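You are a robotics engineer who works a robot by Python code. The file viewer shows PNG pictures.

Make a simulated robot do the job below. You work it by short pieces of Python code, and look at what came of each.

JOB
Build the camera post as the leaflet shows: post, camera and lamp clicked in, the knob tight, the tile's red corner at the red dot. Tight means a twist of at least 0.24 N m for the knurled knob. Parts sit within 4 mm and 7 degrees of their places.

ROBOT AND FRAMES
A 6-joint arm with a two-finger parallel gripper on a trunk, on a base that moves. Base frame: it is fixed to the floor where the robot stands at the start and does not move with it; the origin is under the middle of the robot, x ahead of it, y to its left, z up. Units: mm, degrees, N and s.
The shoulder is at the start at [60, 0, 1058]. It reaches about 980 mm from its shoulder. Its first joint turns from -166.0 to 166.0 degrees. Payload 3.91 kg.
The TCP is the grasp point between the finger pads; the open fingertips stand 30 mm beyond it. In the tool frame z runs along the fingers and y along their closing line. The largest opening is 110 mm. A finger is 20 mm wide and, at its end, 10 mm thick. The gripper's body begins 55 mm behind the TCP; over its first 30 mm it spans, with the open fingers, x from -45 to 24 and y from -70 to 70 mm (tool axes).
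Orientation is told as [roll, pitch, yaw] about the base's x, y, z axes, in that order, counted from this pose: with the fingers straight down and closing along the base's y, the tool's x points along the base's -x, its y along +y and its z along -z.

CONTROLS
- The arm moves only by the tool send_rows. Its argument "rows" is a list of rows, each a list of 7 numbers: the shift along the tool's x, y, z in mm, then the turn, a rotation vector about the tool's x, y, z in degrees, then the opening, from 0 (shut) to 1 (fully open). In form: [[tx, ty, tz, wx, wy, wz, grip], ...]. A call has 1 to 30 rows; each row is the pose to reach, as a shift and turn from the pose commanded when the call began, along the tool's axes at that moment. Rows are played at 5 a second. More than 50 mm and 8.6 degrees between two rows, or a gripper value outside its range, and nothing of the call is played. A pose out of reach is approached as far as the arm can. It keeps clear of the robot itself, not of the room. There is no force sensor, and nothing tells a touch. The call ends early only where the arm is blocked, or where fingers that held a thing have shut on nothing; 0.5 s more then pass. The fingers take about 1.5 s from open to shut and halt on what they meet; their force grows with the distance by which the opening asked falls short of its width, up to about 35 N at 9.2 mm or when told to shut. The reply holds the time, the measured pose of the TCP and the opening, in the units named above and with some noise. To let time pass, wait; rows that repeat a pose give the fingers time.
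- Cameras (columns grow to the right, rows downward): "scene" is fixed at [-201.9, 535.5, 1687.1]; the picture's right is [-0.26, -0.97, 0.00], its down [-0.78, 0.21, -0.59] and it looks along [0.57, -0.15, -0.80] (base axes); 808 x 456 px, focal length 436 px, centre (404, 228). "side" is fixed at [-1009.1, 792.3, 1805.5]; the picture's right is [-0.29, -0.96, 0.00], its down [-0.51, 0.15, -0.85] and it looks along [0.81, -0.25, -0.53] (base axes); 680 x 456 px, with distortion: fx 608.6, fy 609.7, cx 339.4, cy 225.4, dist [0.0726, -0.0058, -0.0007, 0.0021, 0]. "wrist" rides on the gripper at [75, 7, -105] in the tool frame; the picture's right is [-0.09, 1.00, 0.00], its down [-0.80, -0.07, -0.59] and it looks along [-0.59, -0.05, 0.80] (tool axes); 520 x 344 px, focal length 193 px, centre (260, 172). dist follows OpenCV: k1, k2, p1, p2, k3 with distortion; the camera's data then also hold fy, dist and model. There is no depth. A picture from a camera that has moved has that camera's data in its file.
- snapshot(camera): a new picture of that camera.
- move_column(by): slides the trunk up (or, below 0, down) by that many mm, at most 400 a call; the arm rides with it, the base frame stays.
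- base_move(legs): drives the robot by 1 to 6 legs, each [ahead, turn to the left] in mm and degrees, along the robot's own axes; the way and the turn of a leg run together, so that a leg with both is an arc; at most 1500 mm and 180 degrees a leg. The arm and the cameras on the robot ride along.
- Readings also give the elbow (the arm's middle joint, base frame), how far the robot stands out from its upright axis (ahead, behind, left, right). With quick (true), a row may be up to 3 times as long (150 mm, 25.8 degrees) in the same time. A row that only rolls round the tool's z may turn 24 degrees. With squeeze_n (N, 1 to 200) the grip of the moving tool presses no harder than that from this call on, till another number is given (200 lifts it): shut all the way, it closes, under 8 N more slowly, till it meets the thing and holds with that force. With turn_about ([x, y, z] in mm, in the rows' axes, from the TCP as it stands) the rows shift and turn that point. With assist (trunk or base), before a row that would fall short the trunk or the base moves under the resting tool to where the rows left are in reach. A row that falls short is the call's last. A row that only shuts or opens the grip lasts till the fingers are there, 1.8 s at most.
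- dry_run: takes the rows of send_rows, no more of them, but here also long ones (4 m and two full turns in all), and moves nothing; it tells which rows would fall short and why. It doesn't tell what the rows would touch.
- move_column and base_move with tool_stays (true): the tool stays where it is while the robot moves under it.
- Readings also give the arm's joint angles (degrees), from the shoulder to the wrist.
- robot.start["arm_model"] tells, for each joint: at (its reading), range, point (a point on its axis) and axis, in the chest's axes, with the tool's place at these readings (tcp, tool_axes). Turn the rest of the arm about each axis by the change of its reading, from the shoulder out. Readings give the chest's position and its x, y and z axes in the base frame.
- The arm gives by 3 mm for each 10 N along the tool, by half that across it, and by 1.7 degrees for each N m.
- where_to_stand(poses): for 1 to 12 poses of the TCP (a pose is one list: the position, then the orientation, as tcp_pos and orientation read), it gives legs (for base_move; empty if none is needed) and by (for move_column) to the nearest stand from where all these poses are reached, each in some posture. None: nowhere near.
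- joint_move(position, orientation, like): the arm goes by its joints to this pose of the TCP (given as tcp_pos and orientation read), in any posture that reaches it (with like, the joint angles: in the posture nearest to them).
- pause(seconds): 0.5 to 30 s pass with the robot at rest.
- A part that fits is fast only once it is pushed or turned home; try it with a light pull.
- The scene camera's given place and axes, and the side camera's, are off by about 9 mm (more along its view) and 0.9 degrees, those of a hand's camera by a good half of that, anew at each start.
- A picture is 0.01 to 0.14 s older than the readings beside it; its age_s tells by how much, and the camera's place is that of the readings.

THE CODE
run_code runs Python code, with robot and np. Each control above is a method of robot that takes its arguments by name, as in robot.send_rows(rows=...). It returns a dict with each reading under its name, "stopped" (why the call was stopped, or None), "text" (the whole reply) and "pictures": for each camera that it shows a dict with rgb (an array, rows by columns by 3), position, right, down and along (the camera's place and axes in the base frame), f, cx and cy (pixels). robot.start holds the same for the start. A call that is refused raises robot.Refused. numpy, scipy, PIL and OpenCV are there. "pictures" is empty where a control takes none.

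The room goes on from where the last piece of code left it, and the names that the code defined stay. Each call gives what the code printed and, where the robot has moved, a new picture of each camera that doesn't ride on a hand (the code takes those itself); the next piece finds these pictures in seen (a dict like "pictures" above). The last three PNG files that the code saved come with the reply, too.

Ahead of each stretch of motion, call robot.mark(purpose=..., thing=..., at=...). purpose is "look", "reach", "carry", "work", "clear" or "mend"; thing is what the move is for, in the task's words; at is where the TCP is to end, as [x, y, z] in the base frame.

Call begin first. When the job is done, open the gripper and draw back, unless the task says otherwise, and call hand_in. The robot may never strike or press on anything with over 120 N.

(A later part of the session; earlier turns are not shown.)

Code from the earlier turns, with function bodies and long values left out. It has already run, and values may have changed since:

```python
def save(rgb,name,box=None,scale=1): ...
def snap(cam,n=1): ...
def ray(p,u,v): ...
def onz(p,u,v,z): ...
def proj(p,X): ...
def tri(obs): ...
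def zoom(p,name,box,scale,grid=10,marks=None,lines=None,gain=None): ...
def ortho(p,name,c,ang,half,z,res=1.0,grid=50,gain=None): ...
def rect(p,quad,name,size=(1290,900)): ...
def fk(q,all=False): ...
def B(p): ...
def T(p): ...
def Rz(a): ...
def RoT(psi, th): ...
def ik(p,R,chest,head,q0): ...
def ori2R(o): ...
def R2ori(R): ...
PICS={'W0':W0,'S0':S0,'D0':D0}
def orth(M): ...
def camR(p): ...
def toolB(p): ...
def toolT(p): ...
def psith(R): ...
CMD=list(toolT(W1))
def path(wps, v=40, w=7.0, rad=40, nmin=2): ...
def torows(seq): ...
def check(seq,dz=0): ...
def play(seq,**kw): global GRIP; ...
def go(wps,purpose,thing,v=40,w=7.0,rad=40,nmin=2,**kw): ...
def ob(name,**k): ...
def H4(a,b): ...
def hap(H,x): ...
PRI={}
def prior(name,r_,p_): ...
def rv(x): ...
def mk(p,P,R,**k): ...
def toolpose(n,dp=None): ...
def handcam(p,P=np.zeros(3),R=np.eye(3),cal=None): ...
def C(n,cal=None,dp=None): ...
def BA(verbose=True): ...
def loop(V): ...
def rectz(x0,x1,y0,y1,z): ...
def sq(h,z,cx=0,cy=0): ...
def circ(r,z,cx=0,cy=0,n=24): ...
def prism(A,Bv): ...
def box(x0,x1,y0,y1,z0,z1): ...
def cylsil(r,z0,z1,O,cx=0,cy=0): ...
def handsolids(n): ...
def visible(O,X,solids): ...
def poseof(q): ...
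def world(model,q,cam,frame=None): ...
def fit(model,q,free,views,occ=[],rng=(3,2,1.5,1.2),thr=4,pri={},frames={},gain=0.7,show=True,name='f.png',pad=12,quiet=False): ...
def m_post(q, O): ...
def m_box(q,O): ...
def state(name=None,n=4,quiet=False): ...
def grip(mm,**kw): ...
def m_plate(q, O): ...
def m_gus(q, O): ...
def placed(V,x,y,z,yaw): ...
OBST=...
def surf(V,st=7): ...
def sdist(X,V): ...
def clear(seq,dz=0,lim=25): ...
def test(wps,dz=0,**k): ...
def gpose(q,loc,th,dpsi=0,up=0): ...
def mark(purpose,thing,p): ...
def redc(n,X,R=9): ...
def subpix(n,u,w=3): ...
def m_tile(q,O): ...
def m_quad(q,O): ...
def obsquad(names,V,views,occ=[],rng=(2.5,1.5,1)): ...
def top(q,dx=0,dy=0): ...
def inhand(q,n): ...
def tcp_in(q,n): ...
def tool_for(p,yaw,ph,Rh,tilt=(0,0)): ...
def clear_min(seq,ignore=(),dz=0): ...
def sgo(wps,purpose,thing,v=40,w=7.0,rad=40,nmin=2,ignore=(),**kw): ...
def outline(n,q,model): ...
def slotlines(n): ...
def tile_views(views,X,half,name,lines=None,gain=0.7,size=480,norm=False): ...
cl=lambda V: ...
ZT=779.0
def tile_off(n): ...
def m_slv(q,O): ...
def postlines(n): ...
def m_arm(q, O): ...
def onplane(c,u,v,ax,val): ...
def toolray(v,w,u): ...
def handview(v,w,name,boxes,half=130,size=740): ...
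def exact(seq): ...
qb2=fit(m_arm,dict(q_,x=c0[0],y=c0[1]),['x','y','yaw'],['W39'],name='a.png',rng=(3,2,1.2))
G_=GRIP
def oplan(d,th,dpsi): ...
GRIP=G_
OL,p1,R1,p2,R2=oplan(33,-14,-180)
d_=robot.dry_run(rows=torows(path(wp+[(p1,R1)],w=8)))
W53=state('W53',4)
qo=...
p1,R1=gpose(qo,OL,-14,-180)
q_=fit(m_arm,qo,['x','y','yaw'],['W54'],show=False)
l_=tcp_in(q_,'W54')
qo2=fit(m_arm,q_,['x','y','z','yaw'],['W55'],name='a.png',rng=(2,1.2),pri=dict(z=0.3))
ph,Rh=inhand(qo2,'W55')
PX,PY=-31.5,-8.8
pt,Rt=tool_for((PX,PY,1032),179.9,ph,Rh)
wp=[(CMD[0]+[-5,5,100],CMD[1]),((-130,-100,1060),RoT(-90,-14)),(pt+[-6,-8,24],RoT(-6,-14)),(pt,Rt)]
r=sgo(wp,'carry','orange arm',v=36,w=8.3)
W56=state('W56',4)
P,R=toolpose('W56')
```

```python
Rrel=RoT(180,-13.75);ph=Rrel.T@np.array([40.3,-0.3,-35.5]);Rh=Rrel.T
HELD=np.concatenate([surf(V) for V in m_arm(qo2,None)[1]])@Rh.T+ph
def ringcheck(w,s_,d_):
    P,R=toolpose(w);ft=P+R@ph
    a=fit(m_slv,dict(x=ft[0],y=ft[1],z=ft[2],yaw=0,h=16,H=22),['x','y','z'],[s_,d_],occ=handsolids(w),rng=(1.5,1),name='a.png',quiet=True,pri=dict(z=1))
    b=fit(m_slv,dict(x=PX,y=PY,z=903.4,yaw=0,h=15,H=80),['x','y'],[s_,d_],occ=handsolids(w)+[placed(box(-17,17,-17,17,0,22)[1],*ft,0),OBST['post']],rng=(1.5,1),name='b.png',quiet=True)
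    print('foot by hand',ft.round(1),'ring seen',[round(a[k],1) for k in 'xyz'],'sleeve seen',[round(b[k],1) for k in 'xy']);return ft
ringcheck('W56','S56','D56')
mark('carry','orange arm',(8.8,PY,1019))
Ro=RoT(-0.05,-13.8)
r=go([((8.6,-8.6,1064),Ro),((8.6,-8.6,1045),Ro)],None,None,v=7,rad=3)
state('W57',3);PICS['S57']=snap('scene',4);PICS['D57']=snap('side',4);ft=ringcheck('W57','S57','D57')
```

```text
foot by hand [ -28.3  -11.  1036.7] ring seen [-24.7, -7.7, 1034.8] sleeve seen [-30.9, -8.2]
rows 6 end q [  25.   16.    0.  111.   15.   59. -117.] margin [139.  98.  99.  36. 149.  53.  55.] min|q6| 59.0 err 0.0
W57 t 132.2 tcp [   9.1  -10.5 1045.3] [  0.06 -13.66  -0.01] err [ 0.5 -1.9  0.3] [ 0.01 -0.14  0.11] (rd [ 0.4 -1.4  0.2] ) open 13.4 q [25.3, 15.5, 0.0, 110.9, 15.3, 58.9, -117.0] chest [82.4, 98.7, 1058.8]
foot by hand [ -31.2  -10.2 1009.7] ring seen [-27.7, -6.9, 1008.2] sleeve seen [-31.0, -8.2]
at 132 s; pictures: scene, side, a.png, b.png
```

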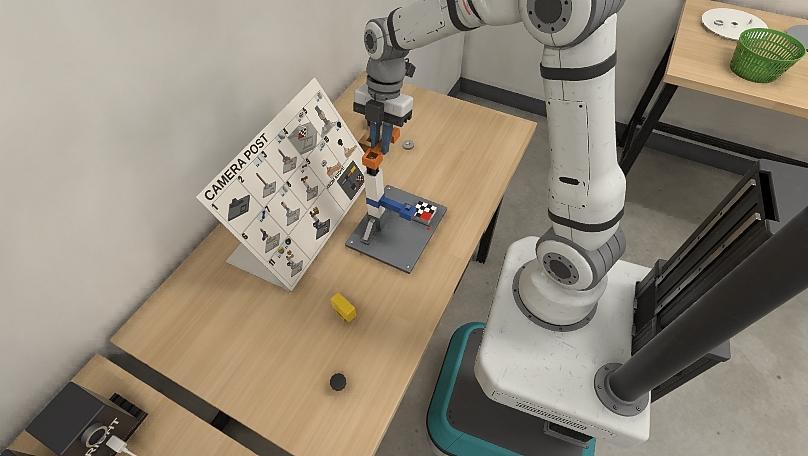

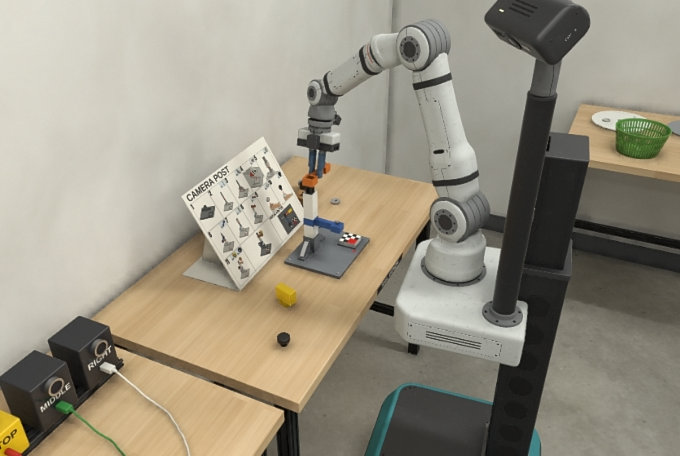

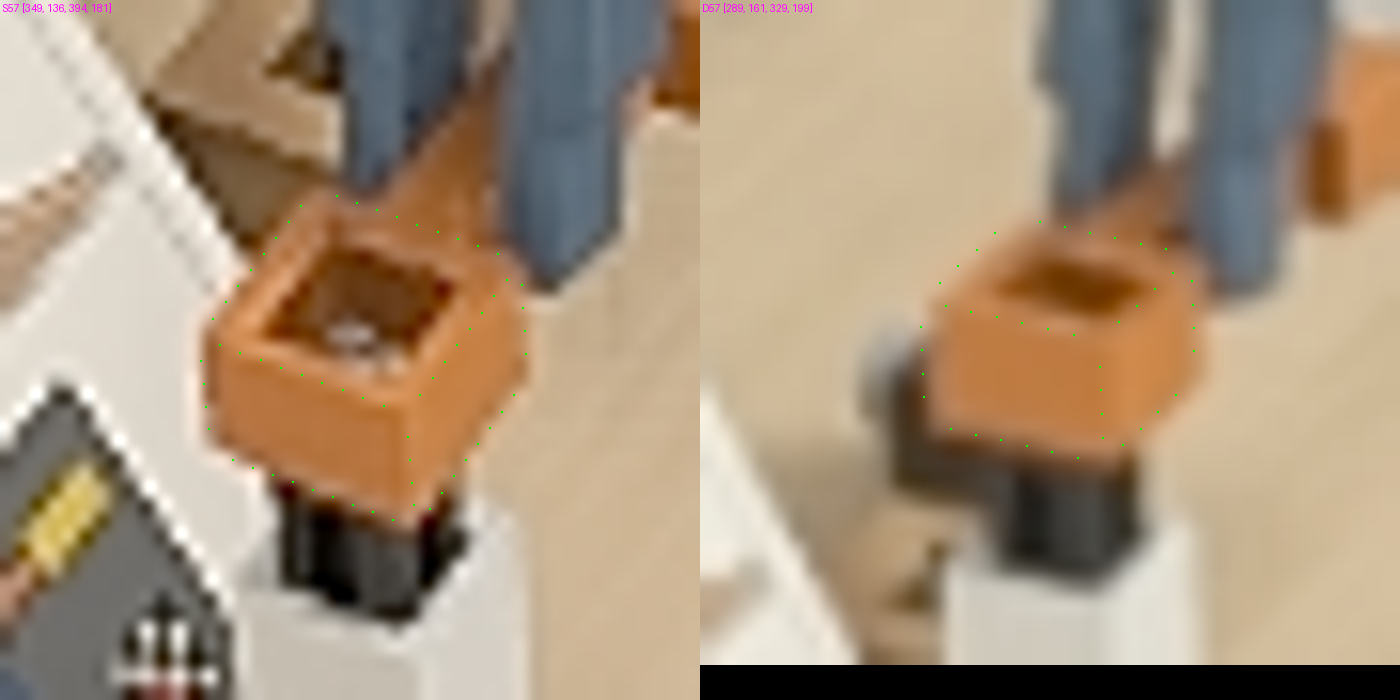

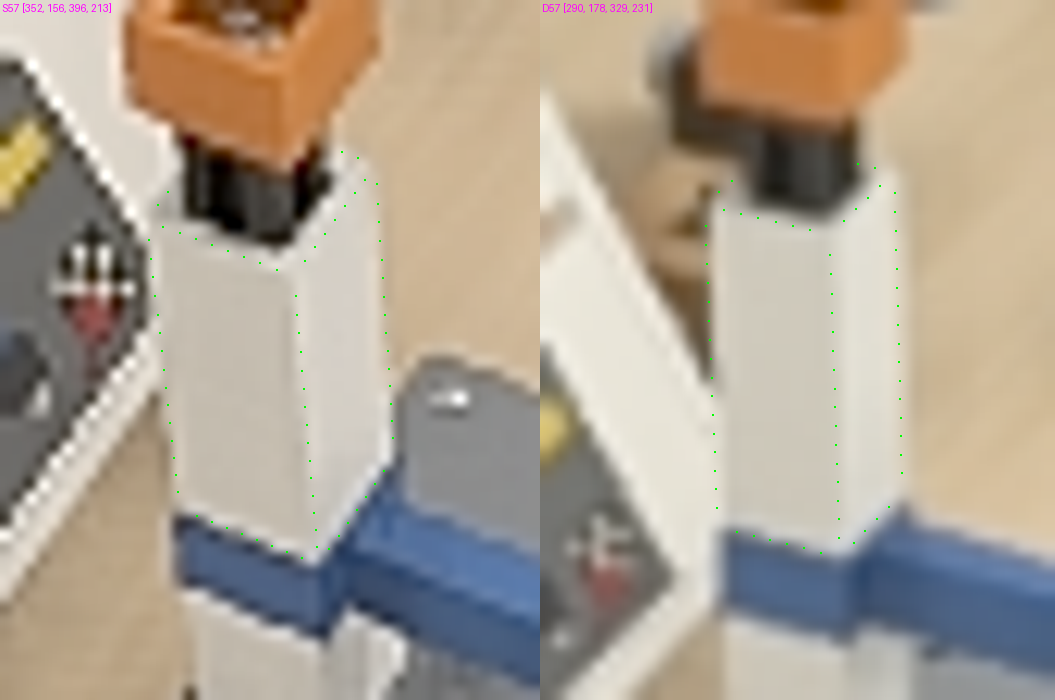

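```python
r=go([((7.9,-8.4,1042),Ro),((7.9,-8.4,1030),Ro)],None,None,v=5,rad=2)
state('W58',2);e=PRI['W58'][0]-CMD[0]
assert e[2]<2.5
r=go([((7.9+0.5*e[0],-8.4,1018),Ro)],None,None,v=5)
W59=state('W59',3);PICS['S59']=snap('scene',4);PICS['D59']=snap('side',4);P,R=toolpose('W59');print('foot',P+R@ph)
tile_views(['S59','D59'],(PX,PY,1000),70,'c.png',size=700)
zoom(W59,'b.png',(200,70,310,215),7,10,gain=0.7)
```

```text
rows 5 end q [  25.   17.    0.  112.   16.   57. -118.] margin [139. 100.  99.  35. 148.  56.  54.] min|q6| 57.0 err 0.0
W58 t 133.5 tcp [   7.8   -8.8 1031. ] [  0.06 -13.6   -0.08] err [-0.1 -0.4  1. ] [ 0.08 -0.2   0.11] (rd [-0.8 -0.4  1.3] ) open 13.4 q [25.1, 16.8, 0.0, 111.7, 15.6, 56.8, -117.5] chest [82.4, 98.7, 1058.9]
rows 5 end q [  25.   18.    0.  112.   16.   55. -118.] margin [139. 100.  99.  35. 148.  58.  54.] min|q6| 55.0 err 0.0
W59 t 134.7 tcp [   8.7   -9.9 1019.3] [ -0.01 -13.84  -0.11] err [ 0.9 -1.5  1.3] [0.11 0.04 0.04] (rd [ 0.6 -1.2  0.8] ) open 13.4 q [25.1, 17.7, 0.0, 112.5, 16.0, 55.2, -118.1] chest [82.4, 98.6, 1058.9]
foot [-31.63343939  -9.52846128 983.89740814]
at 135 s; pictures: scene, side, c.png, b.png
```

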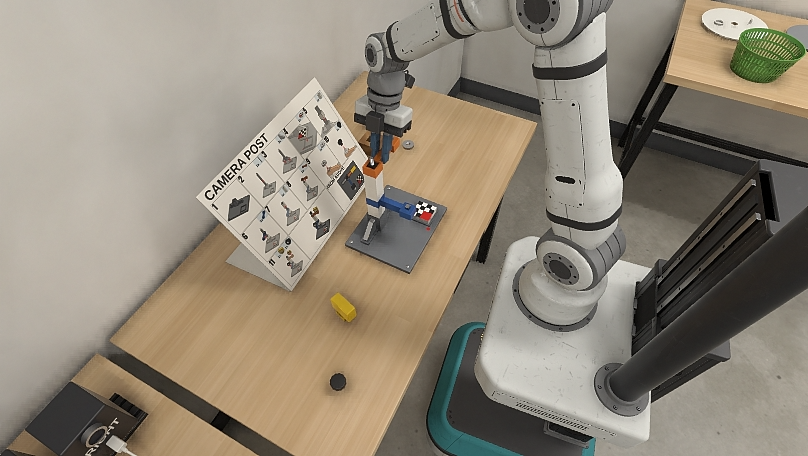

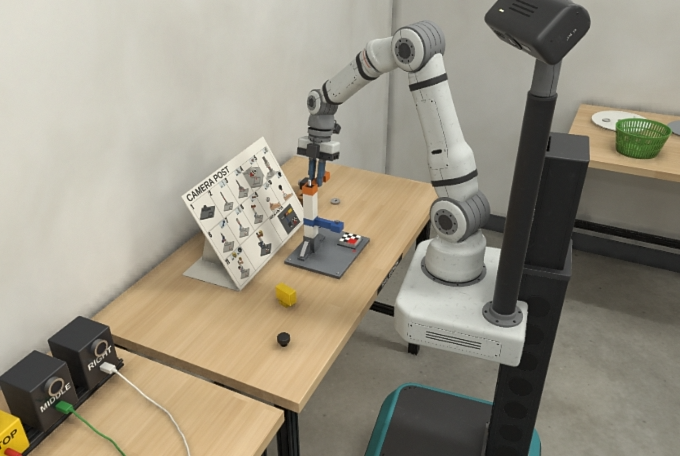

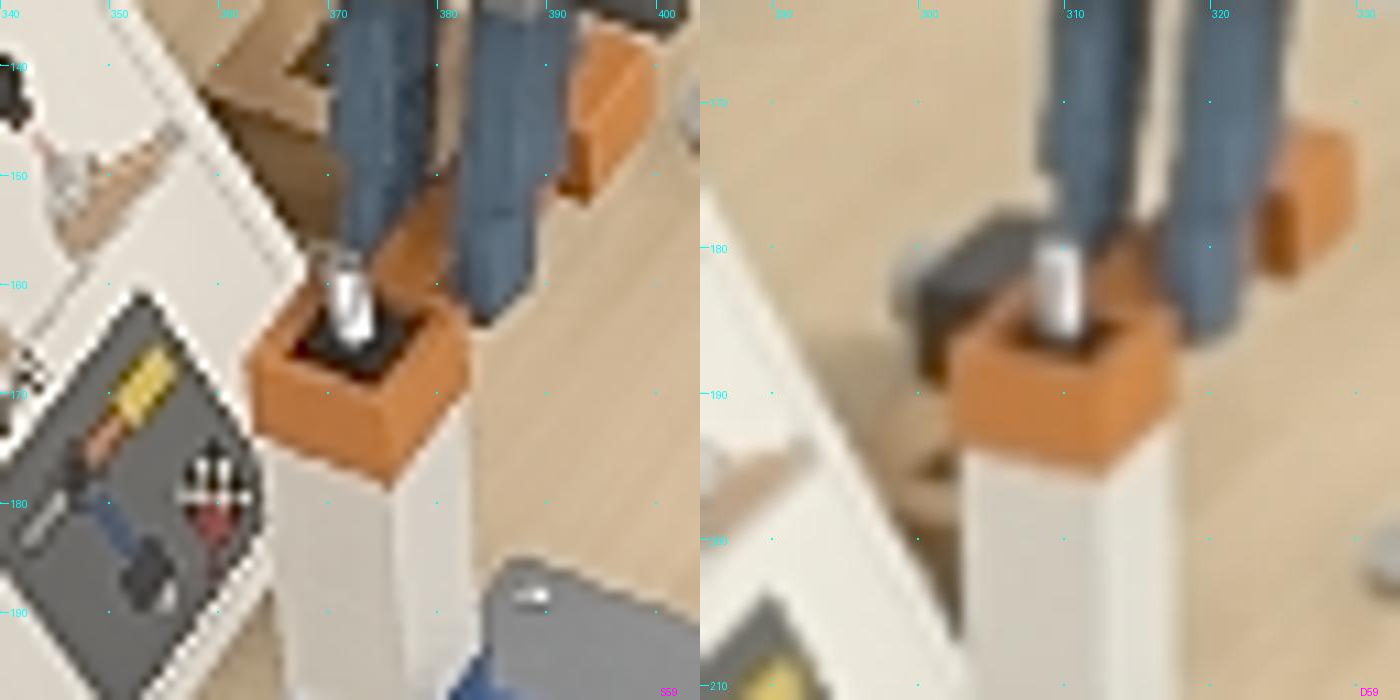

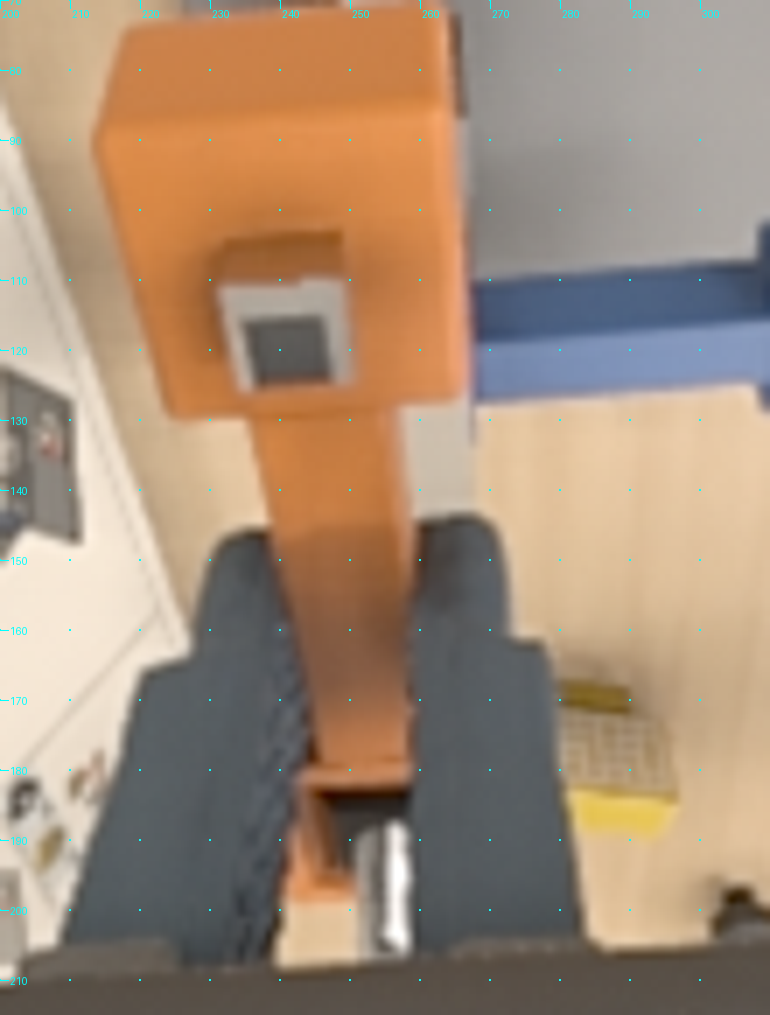

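```python
def m_wash(q,O):
    return loop(circ(q['r'],q['H']))+loop(circ(q['r'],0))+loop(circ(q['ri'],q['H'],n=12)),[np.r_[circ(q['r'],0),circ(q['r'],q['H'])]]
qw=fit(m_wash,dict(x=268.7,y=56.3,z=ZT,r=15,ri=5.5,H=7),['x','y','r','ri','H'],['W1','W3','W4','W29','W45','W46'],name='b.png')
mark('clear','orange arm',(20,PY,1065));r=grip(42);HELD=None
for i,V in enumerate(m_arm(qo2,None)[1]): OBST['orange%d'%i]=placed(V,PX,PY,983.6,180)
OBST['washer']=placed(m_wash(qw,None)[1][0],qw['x'],qw['y'],ZT,0)
wp=[((18,PY,1068),RoT(0,-12),46),((170,5,1040),RoT(0,-5),54),((qw['x']-10,qw['y']-8,900),RoT(0,0)),((qw['x'],qw['y'],845),RoT(0,0))]
r=sgo(wp,'reach','washer',v=38)
W60=state('W60',4)
qw=fit(m_wash,qw,['x','y','r','ri'],['W60'],name='a.png',rng=(4,3,2,1.2));print(tcp_in(qw,'W60'))
PICS['S60']=snap('scene',4);PICS['D60']=snap('side',4);tile_views(['S60','D60'],(PX+20,PY,960),110,'c.png',size=700)
```

```text
x=269.03(0.04) y=56.28(0.06) r=17.23(0.03) ri=6.35(0.08) H=7.15(0.16) | n 423 med px 0.2
clearances: ['finger-post 14@0%', 'finger-stud 20@0%', 'finger-block 23@100%', 'finger-long 15@0%', 'finger-orange0 8@0%', 'finger-orange1 14@0%', 'finger-orange2 18@13%', 'finger-orange3 14@25%']
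rows 14 end q [  42.   50.    0.   85.   -0.   45. -125.] margin [122.  68.  99.  36. 149.  54.  47.] min|q6| 45.0 err 0.0
W60 t 138.6 tcp [268.3  55.8 843.1] [ 0.11  0.05 -0.08] err [-0.7 -0.5 -1.9] [ 0.08 -0.05  0.11] (rd [-1.1 -0.  -1.8] ) open 53.8 q [42.0, 50.4, 0.0, 84.7, 0.0, 44.7, -125.4] chest [82.5, 98.7, 1058.9]
x=267.06(0.06) y=56.48(0.06) r=17.32(0.05) ri=6.39(0.19) | n 96 med px 0.1
(array([ 1.26, -0.71, 64.14]), array([ 0.11,  0.05, -0.08]))
at 139 s; pictures: scene, side, b.png, a.png, c.png
```

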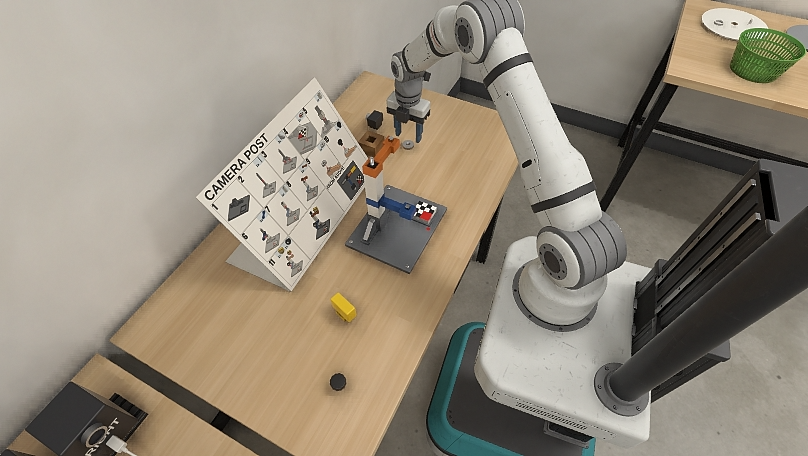

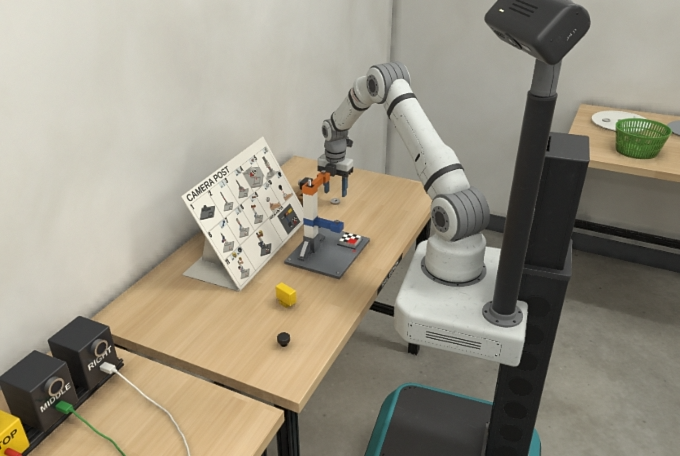

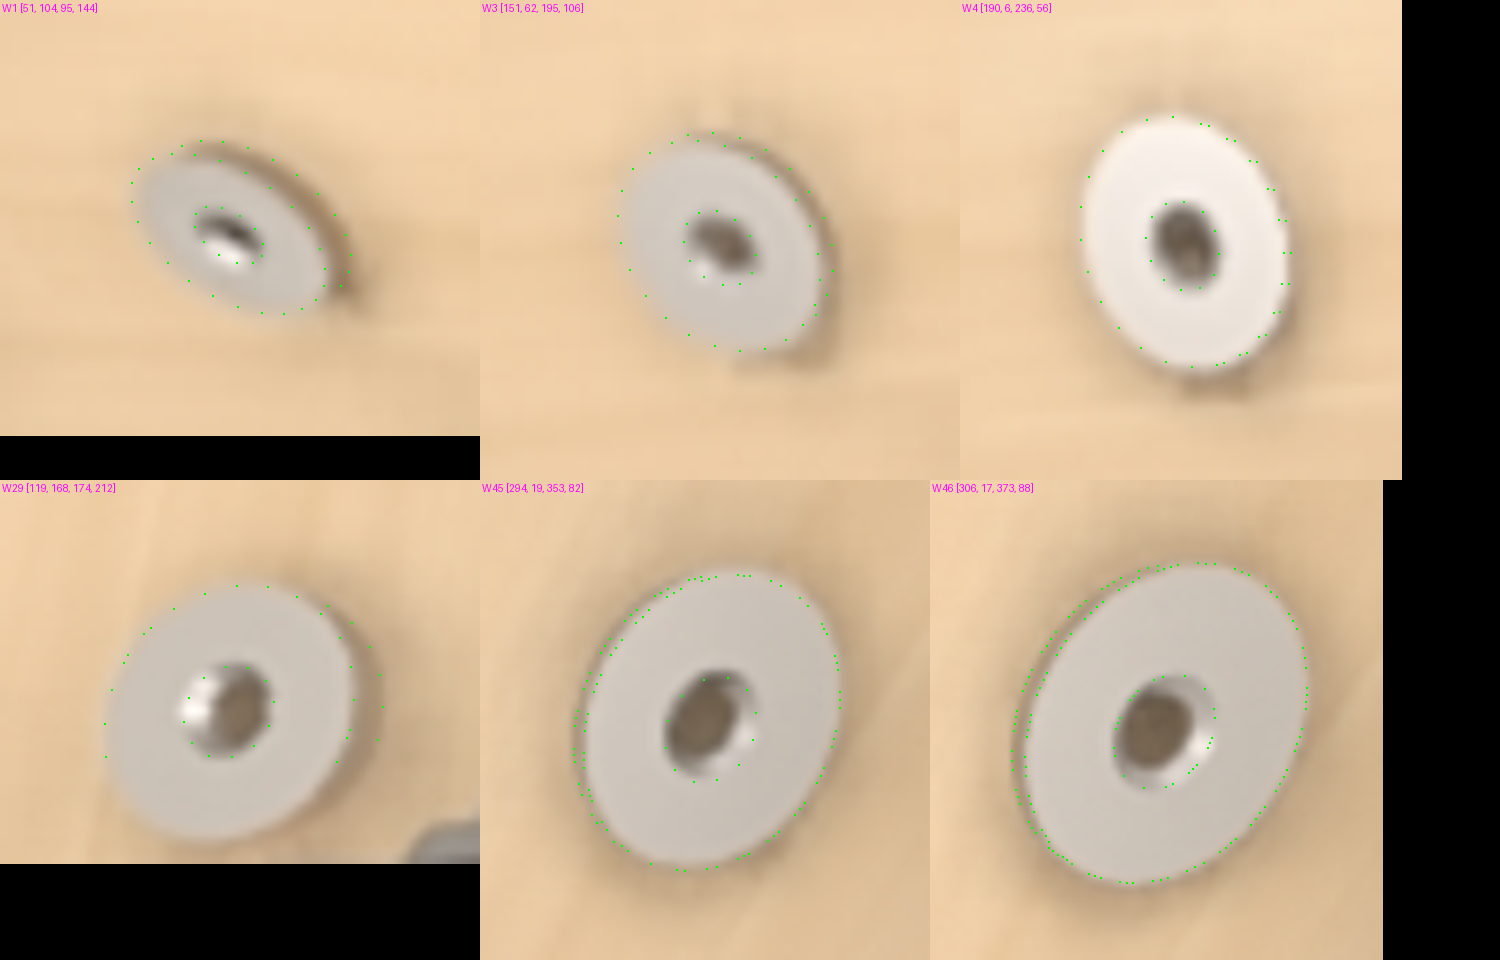

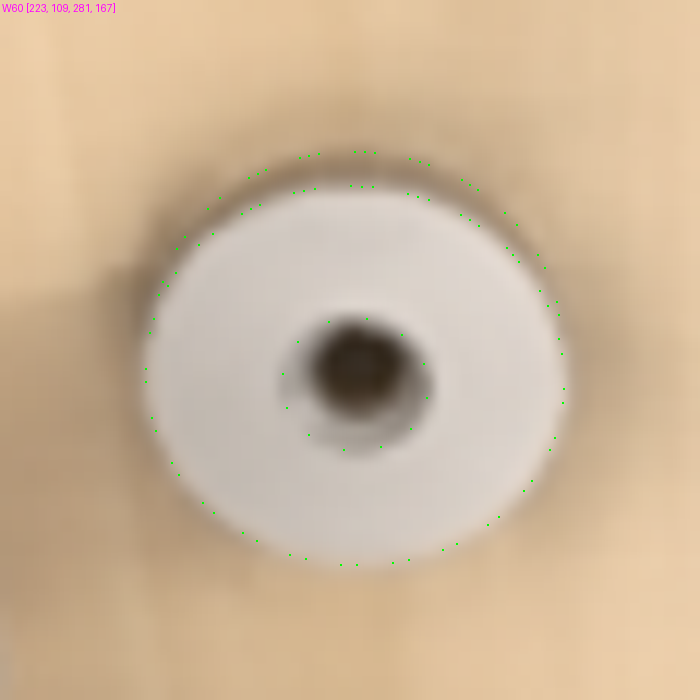

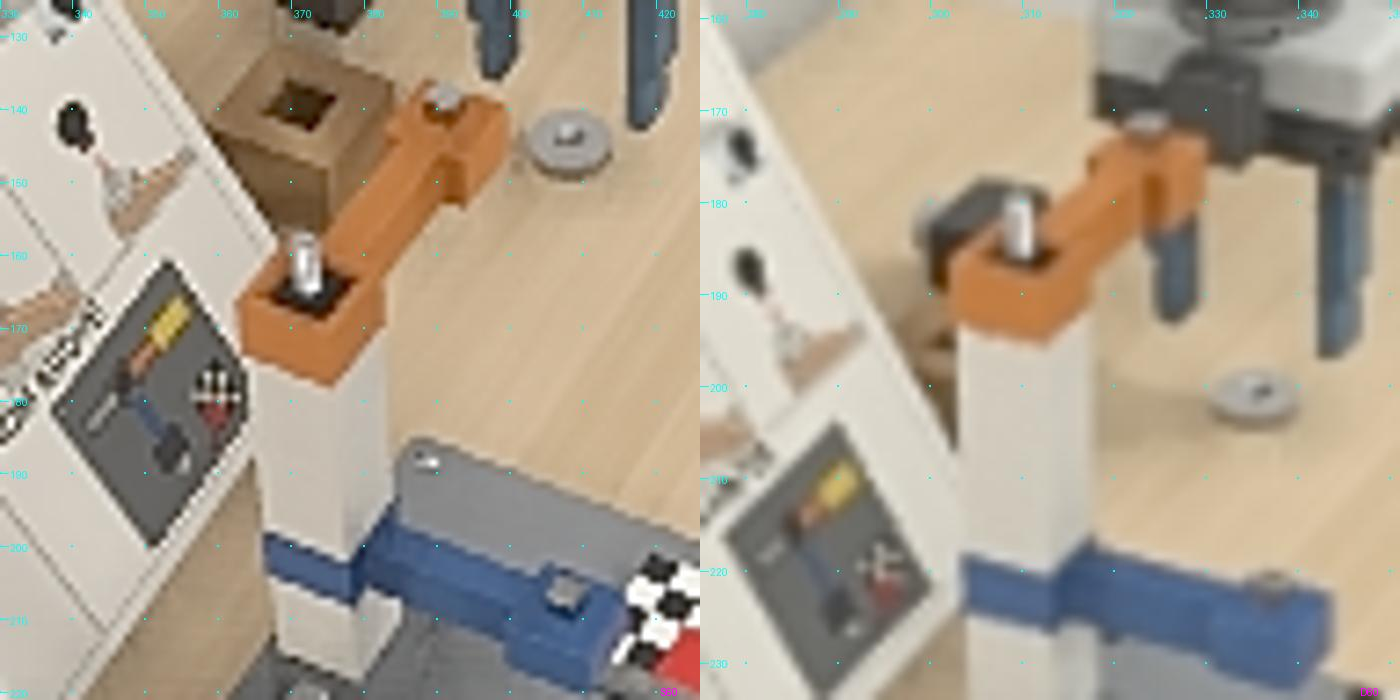

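```python
r=sgo([((268.3,56.7,810.6),RoT(0,0))],'reach','washer',v=9)
W61=state('W61',4)
q_=fit(m_wash,qw,['x','y'],['W61'],show=False);l_=tcp_in(q_,'W61');print(l_)
assert np.abs(l_[0][:2]).max()<3 and l_[0][2]<33
r=grip(0);W62=state('W62',4)
qw2=fit(m_wash,q_,['x','y'],['W62'],name='a.png',rng=(2,1.2));print(tcp_in(qw2,'W62'))
assert 30<r['opening']<36
del OBST['washer'];ph,Rh=inhand(qw2,'W62');HELD=m_wash(qw,None)[1][0]@Rh.T+ph
pt,Rt=tool_for((PX,PY,1062),0,ph,Rh);print(pt,psith(Rt));Rt=RoT(0,0)
wp=[(CMD[0]+[0,-5,130],Rt),((170,10,1090),Rt),(pt+[14,0,6],Rt),(pt,Rt)]
r=sgo(wp,'carry','washer',v=34)
W63=state('W63',4);P,R=toolpose('W63');print('foot',P+R@ph)
zoom(W63,'b.png',(210,90,300,190),9,10,gain=0.7,lines=postlines('W63'))
zoom(W63,'c.png',(210,90,300,190),9,10,gain=0.7)
```

```text
clearances: ['finger-table 2@92%', 'finger-block 22@99%', 'finger-washer 10@92%']
rows 6 end q [  42.   54.    0.   84.   -0.   42. -125.] margin [122.  64.  99.  62. 164.  70.  47.] min|q6| 42.0 err 0.0
W61 t 140.2 tcp [266.8  55.3 810.4] [ 0.08  0.1  -0.13] err [-1.5 -1.4 -0.2] [ 0.13 -0.1   0.08] (rd [-1.5 -1.4 -0.2] ) open 53.8 q [42.0, 53.5, 0.0, 84.6, 0.0, 41.7, -125.3] chest [82.4, 98.7, 1058.9]
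x=266.37(0.05) y=56.69(0.05) | n 113 med px 0.1
(array([ 0.4 , -1.39, 31.44]), array([ 0.08,  0.1 , -0.13]))
W62 t 141.2 tcp [267.8  54.2 810.3] [ 0.08  0.11 -0.06] err [-0.5 -2.5 -0.3] [ 0.06 -0.11  0.08] (rd [-0.7 -2.8 -0.7] ) open 32.6 q [42.0, 53.4, 0.0, 84.8, 0.0, 41.6, -125.3] chest [82.4, 98.7, 1058.9]
x=266.81(0.05) y=54.63(0.07) | n 104 med px 0.13
(array([ 0.94, -0.39, 31.33]), array([ 0.08,  0.11, -0.06]))
[ -30.55871032   -9.19478244 1093.32518374] [ 0.08  0.11 -0.06]
clearances: ['finger-table 9@0%', 'held-table 7@0%']
rows 17 end q [ 14.  10.   0. 110.  -0.  61. -98.] margin [122.  66.  99.  37. 164.  51.  47.] min|q6| 43.0 err 0.0
W63 t 145.0 tcp [ -32.2  -10.9 1094.2] [ 0.13  0.13 -0.1 ] err [-1.6 -1.7  0.8] [ 0.1  -0.13  0.13] (rd [-2.2 -1.3  0.6] ) open 32.6 q [14.2, 9.3, 0.0, 109.9, -0.1, 60.7, -97.5] chest [82.4, 98.6, 1058.9]
foot [ -33.10299223  -10.48171591 1062.82814602]
at 145 s; pictures: scene, side, a.png, b.png, c.png
```

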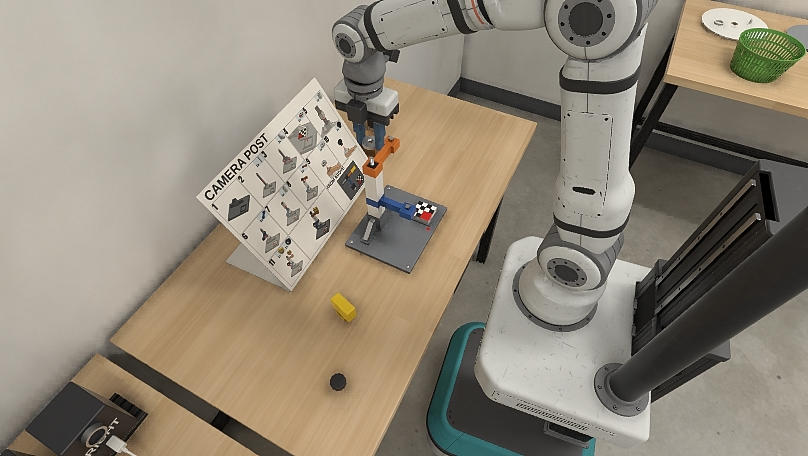

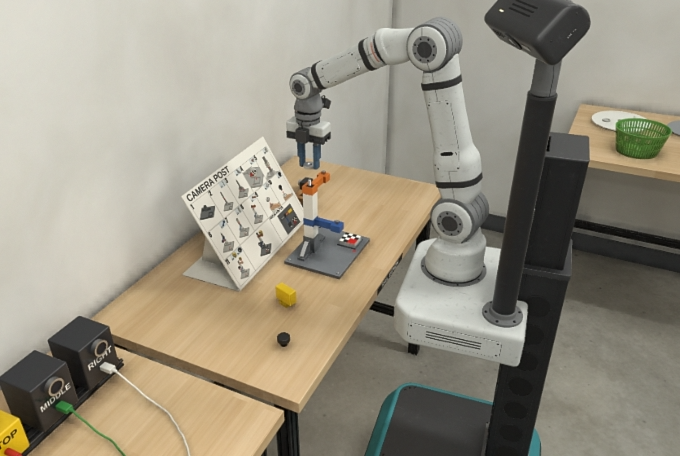

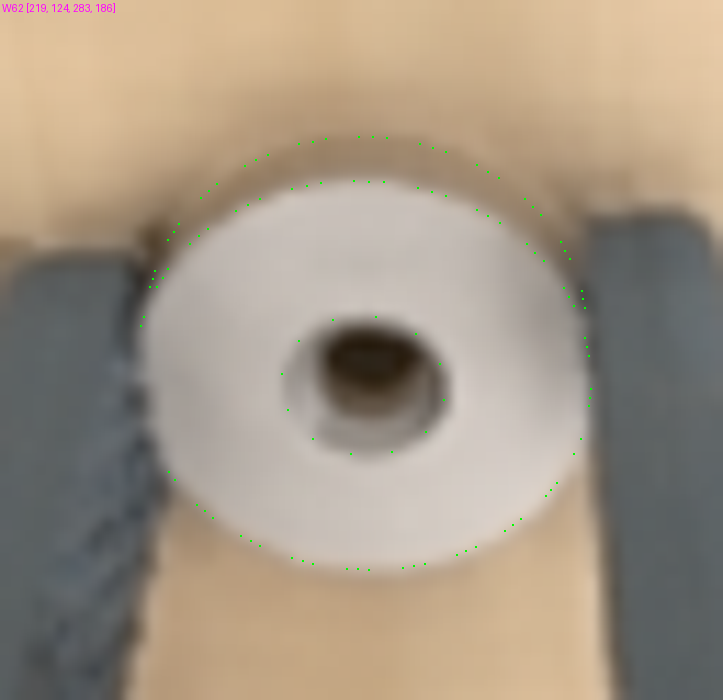

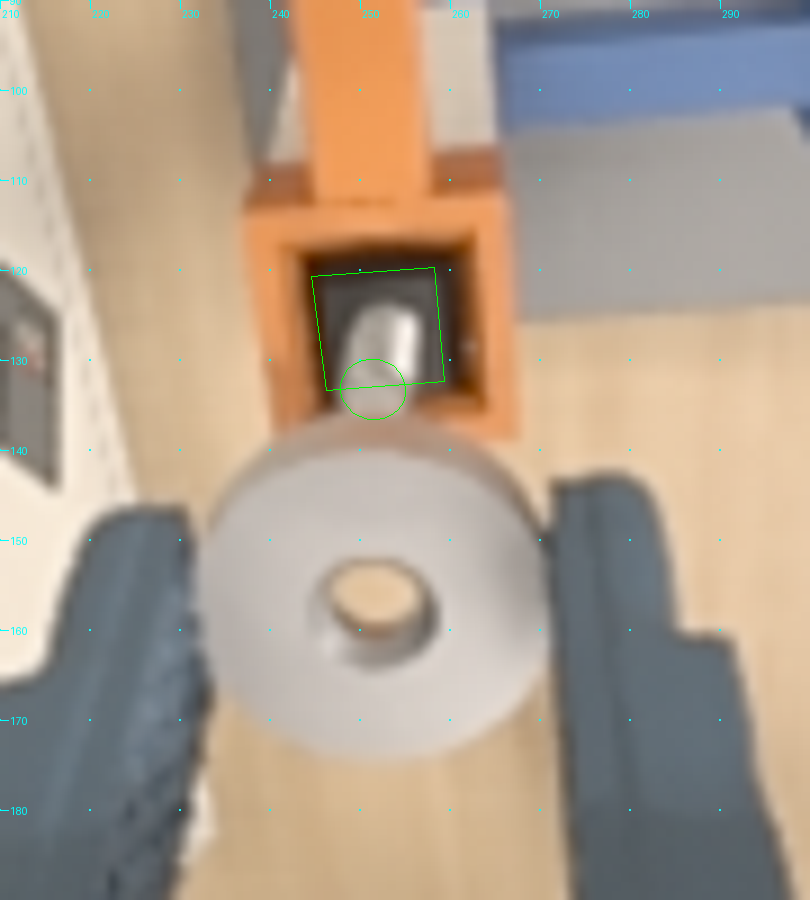

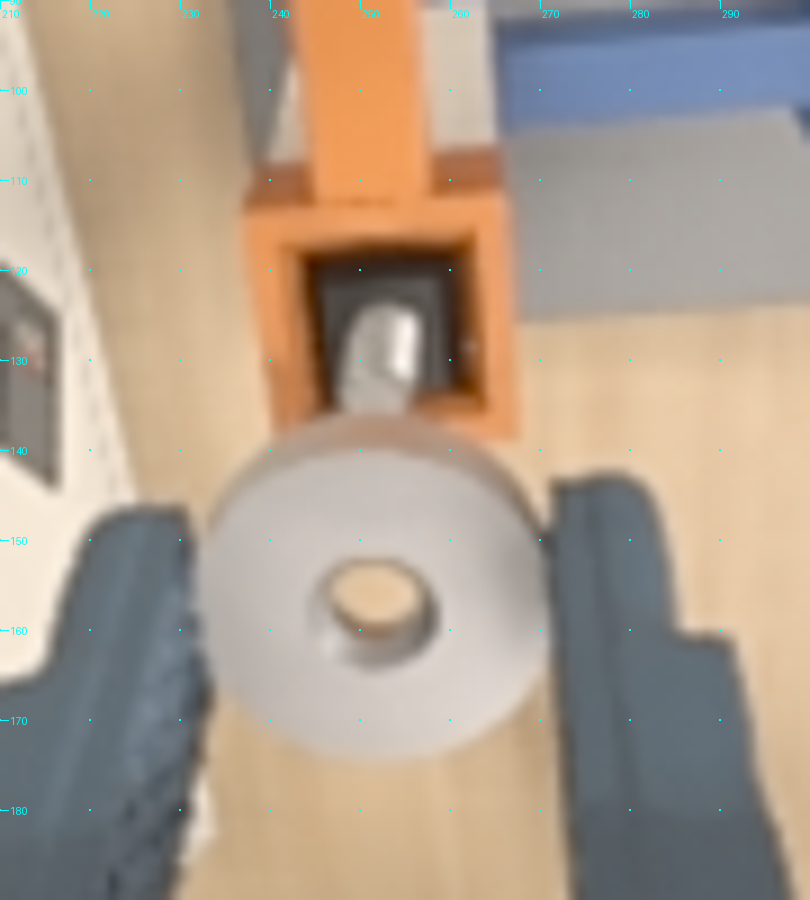

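```python
mark('carry','washer',(PX+1,PY,1037))
xy=CMD[0][:2]+[0.3,0.7]
r=go([((*xy,1057.5),Rt)],None,None,v=9)
W64=state('W64',4);P,R=toolpose('W64');ft=P+R@ph;print('foot',ft)
zoom(W64,'b.png',(215,100,295,185),10,10,gain=0.7,lines=postlines('W64')+[proj(C('W64'),cl(sq(16,1005.5,PX,PY)))])
zoom(W64,'c.png',(215,100,295,185),10,10,gain=0.7)
```

```text
rows 6 end q [ 14.  12.   0. 113.  -0.  55. -98.] margin [150.  94.  99.  34. 164.  55.  74.] min|q6| 55.0 err 0.0
W64 t 146.6 tcp [ -31.6   -8.8 1056.9] [ 0.11  0.1  -0.06] err [-1.4 -0.3 -0.6] [ 0.06 -0.1   0.11] (rd [-2.2 -0.6 -0.2] ) open 32.6 q [14.3, 11.9, 0.0, 112.8, -0.1, 55.2, -97.6] chest [82.5, 98.8, 1058.9]
foot [ -32.5538499    -8.37765571 1025.60838213]
at 147 s; pictures: scene, side, b.png, c.png
```

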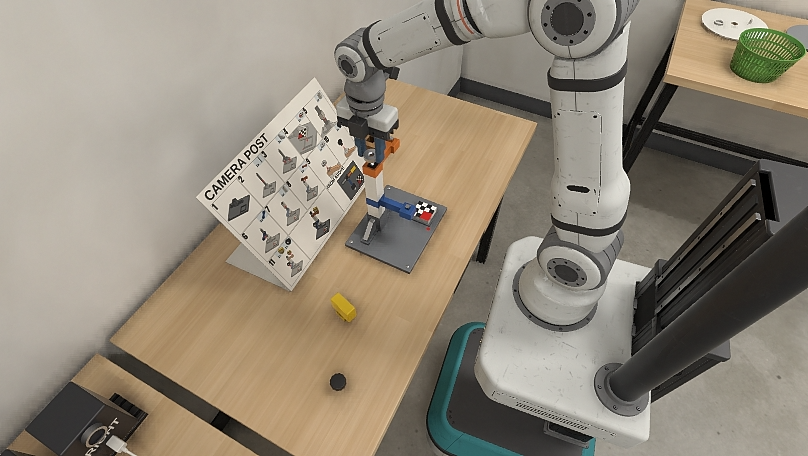

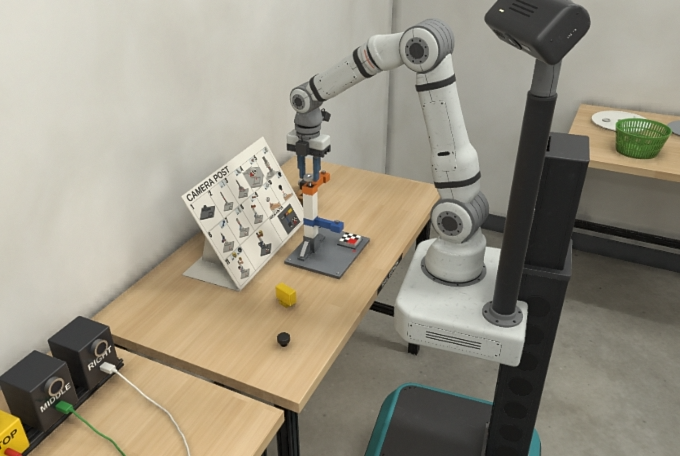

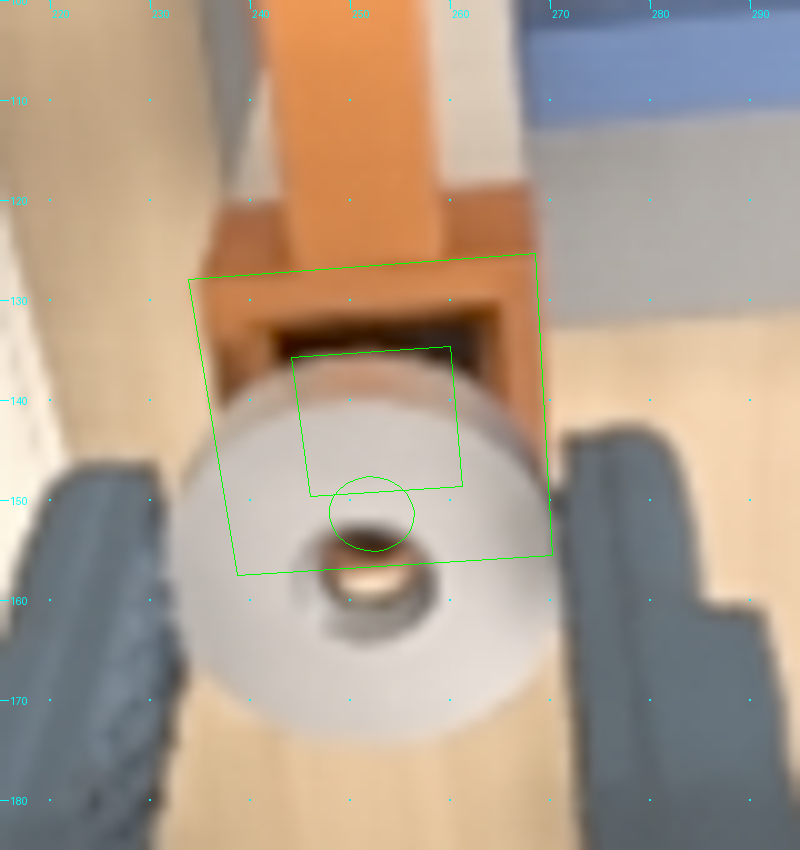

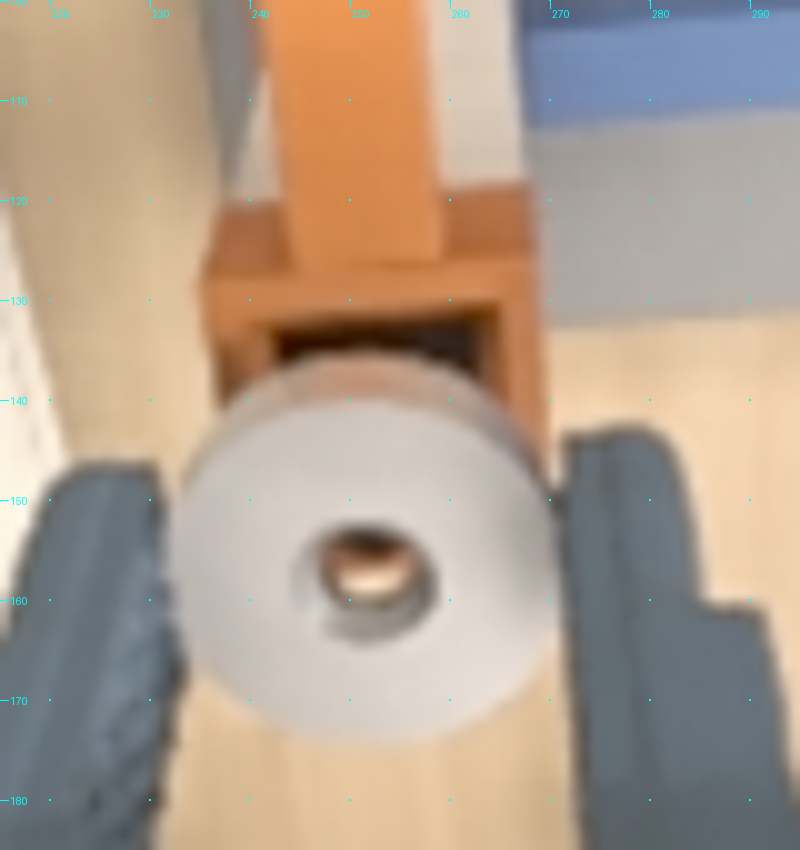

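```python
xy=CMD[0][:2]+[1.1,-0.5]
r=go([((*xy,1056),Rt),((*xy,1048),Rt)],None,None,v=3.5,rad=1)
W65=state('W65',3);P,R=toolpose('W65');print('foot',P+R@ph);e=P-CMD[0]
zoom(W65,'b.png',(215,100,295,185),10,10,gain=0.7)
if e[2]<1.5:
    r=go([((*xy,1037.3),Rt)],None,None,v=5)
    W66=state('W66',3);P,R=toolpose('W66');print('foot',P+R@ph)
    zoom(W66,'c.png',(215,100,295,185),10,10,gain=0.7)
    PICS['S66']=snap('scene',3);PICS['D66']=snap('side',3);tile_views(['S66','D66'],(PX,PY,1010),60,'a.png',size=600)
```

```text
rows 5 end q [ 15.  13.   0. 114.  -0.  54. -98.] margin [149.  96.  99.  33. 164.  60.  74.] min|q6| 54.0 err 0.0
W65 t 148.0 tcp [ -29.1   -9.7 1053.2] [ 0.05 -0.02 -0.28] err [ 0.1 -0.7  5.2] [0.28 0.02 0.05] (rd [-0.8 -0.2  5.5] ) open 32.2 q [14.6, 12.2, 0.0, 113.2, 0.1, 54.3, -97.9] chest [81.8, 98.2, 1058.9]
foot [ -30.09905418   -9.14493525 1021.85585097]
at 148 s; pictures: scene, side, b.png
```

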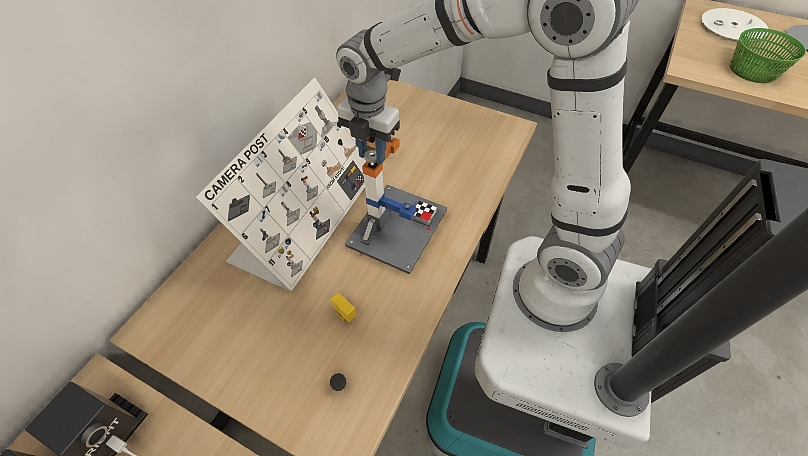

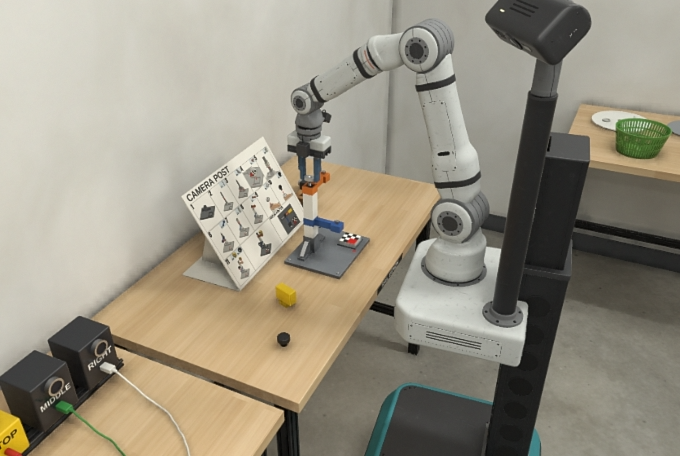

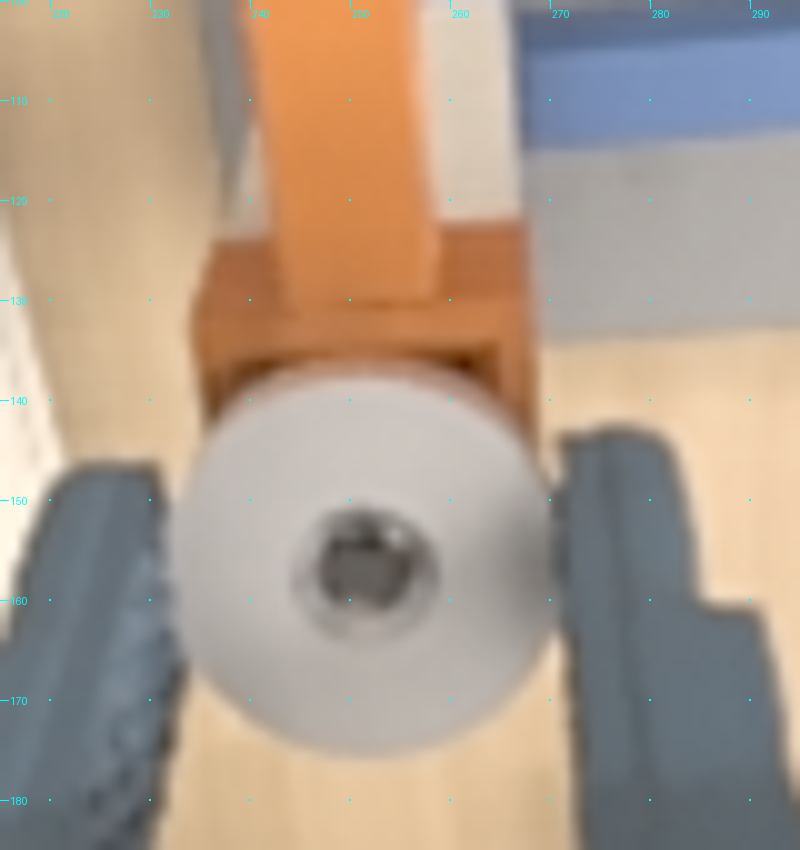

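```python
PICS['S65']=snap('scene',6);PICS['D65']=snap('side',6);PICS['W65']['rgb']=snap('wrist',6)['rgb']
tile_views(['S65','D65'],(PX,PY,1020),40,'a.png',size=600)
def m_wash2(q,O):
    h=q['H']/2
    return loop(circ(q['r'],h))+loop(circ(q['r'],-h))+loop(circ(q['ri'],h,n=12)),[np.r_[circ(q['r'],-h),circ(q['r'],h)]]
P,R=toolpose('W64');ft=P+R@ph
a=fit(m_wash2,dict(qw2,x=ft[0],y=ft[1],z=ft[2]+3.6,ry=0),['x','y','ry'],['W64'],rng=(2,1.2,1),show=False);print(np.array([a[k] for k in'xyz'])-P)
P,R=toolpose('W65');ft=P+R@ph
a=fit(m_wash2,dict(qw2,x=ft[0],y=ft[1],z=ft[2]+3.6,ry=16),['x','y','ry'],['W65'],rng=(2,1.2,1),name='b.png');print(np.array([a[k] for k in'xyz'])-P)
zoom(PICS['W65'],'c.png',(238,143,266,171),25,5,gain=0.7,lines=[proj(C('W65'),cl(circ(4,1023,PX,PY)))])
```

```text
x=-32.58(0.07) y=-8.50(0.07) ry=-0.28(0.46) | n 101 med px 0.13
[ -0.96951685   0.27057477 -27.72505088]
x=-30.07(0.06) y=-9.17(0.07) ry=11.68(0.63) | n 94 med px 0.19
[ -0.98485338   0.49570463 -27.72122588]
at 148 s; pictures: a.png, b.png, c.png
```

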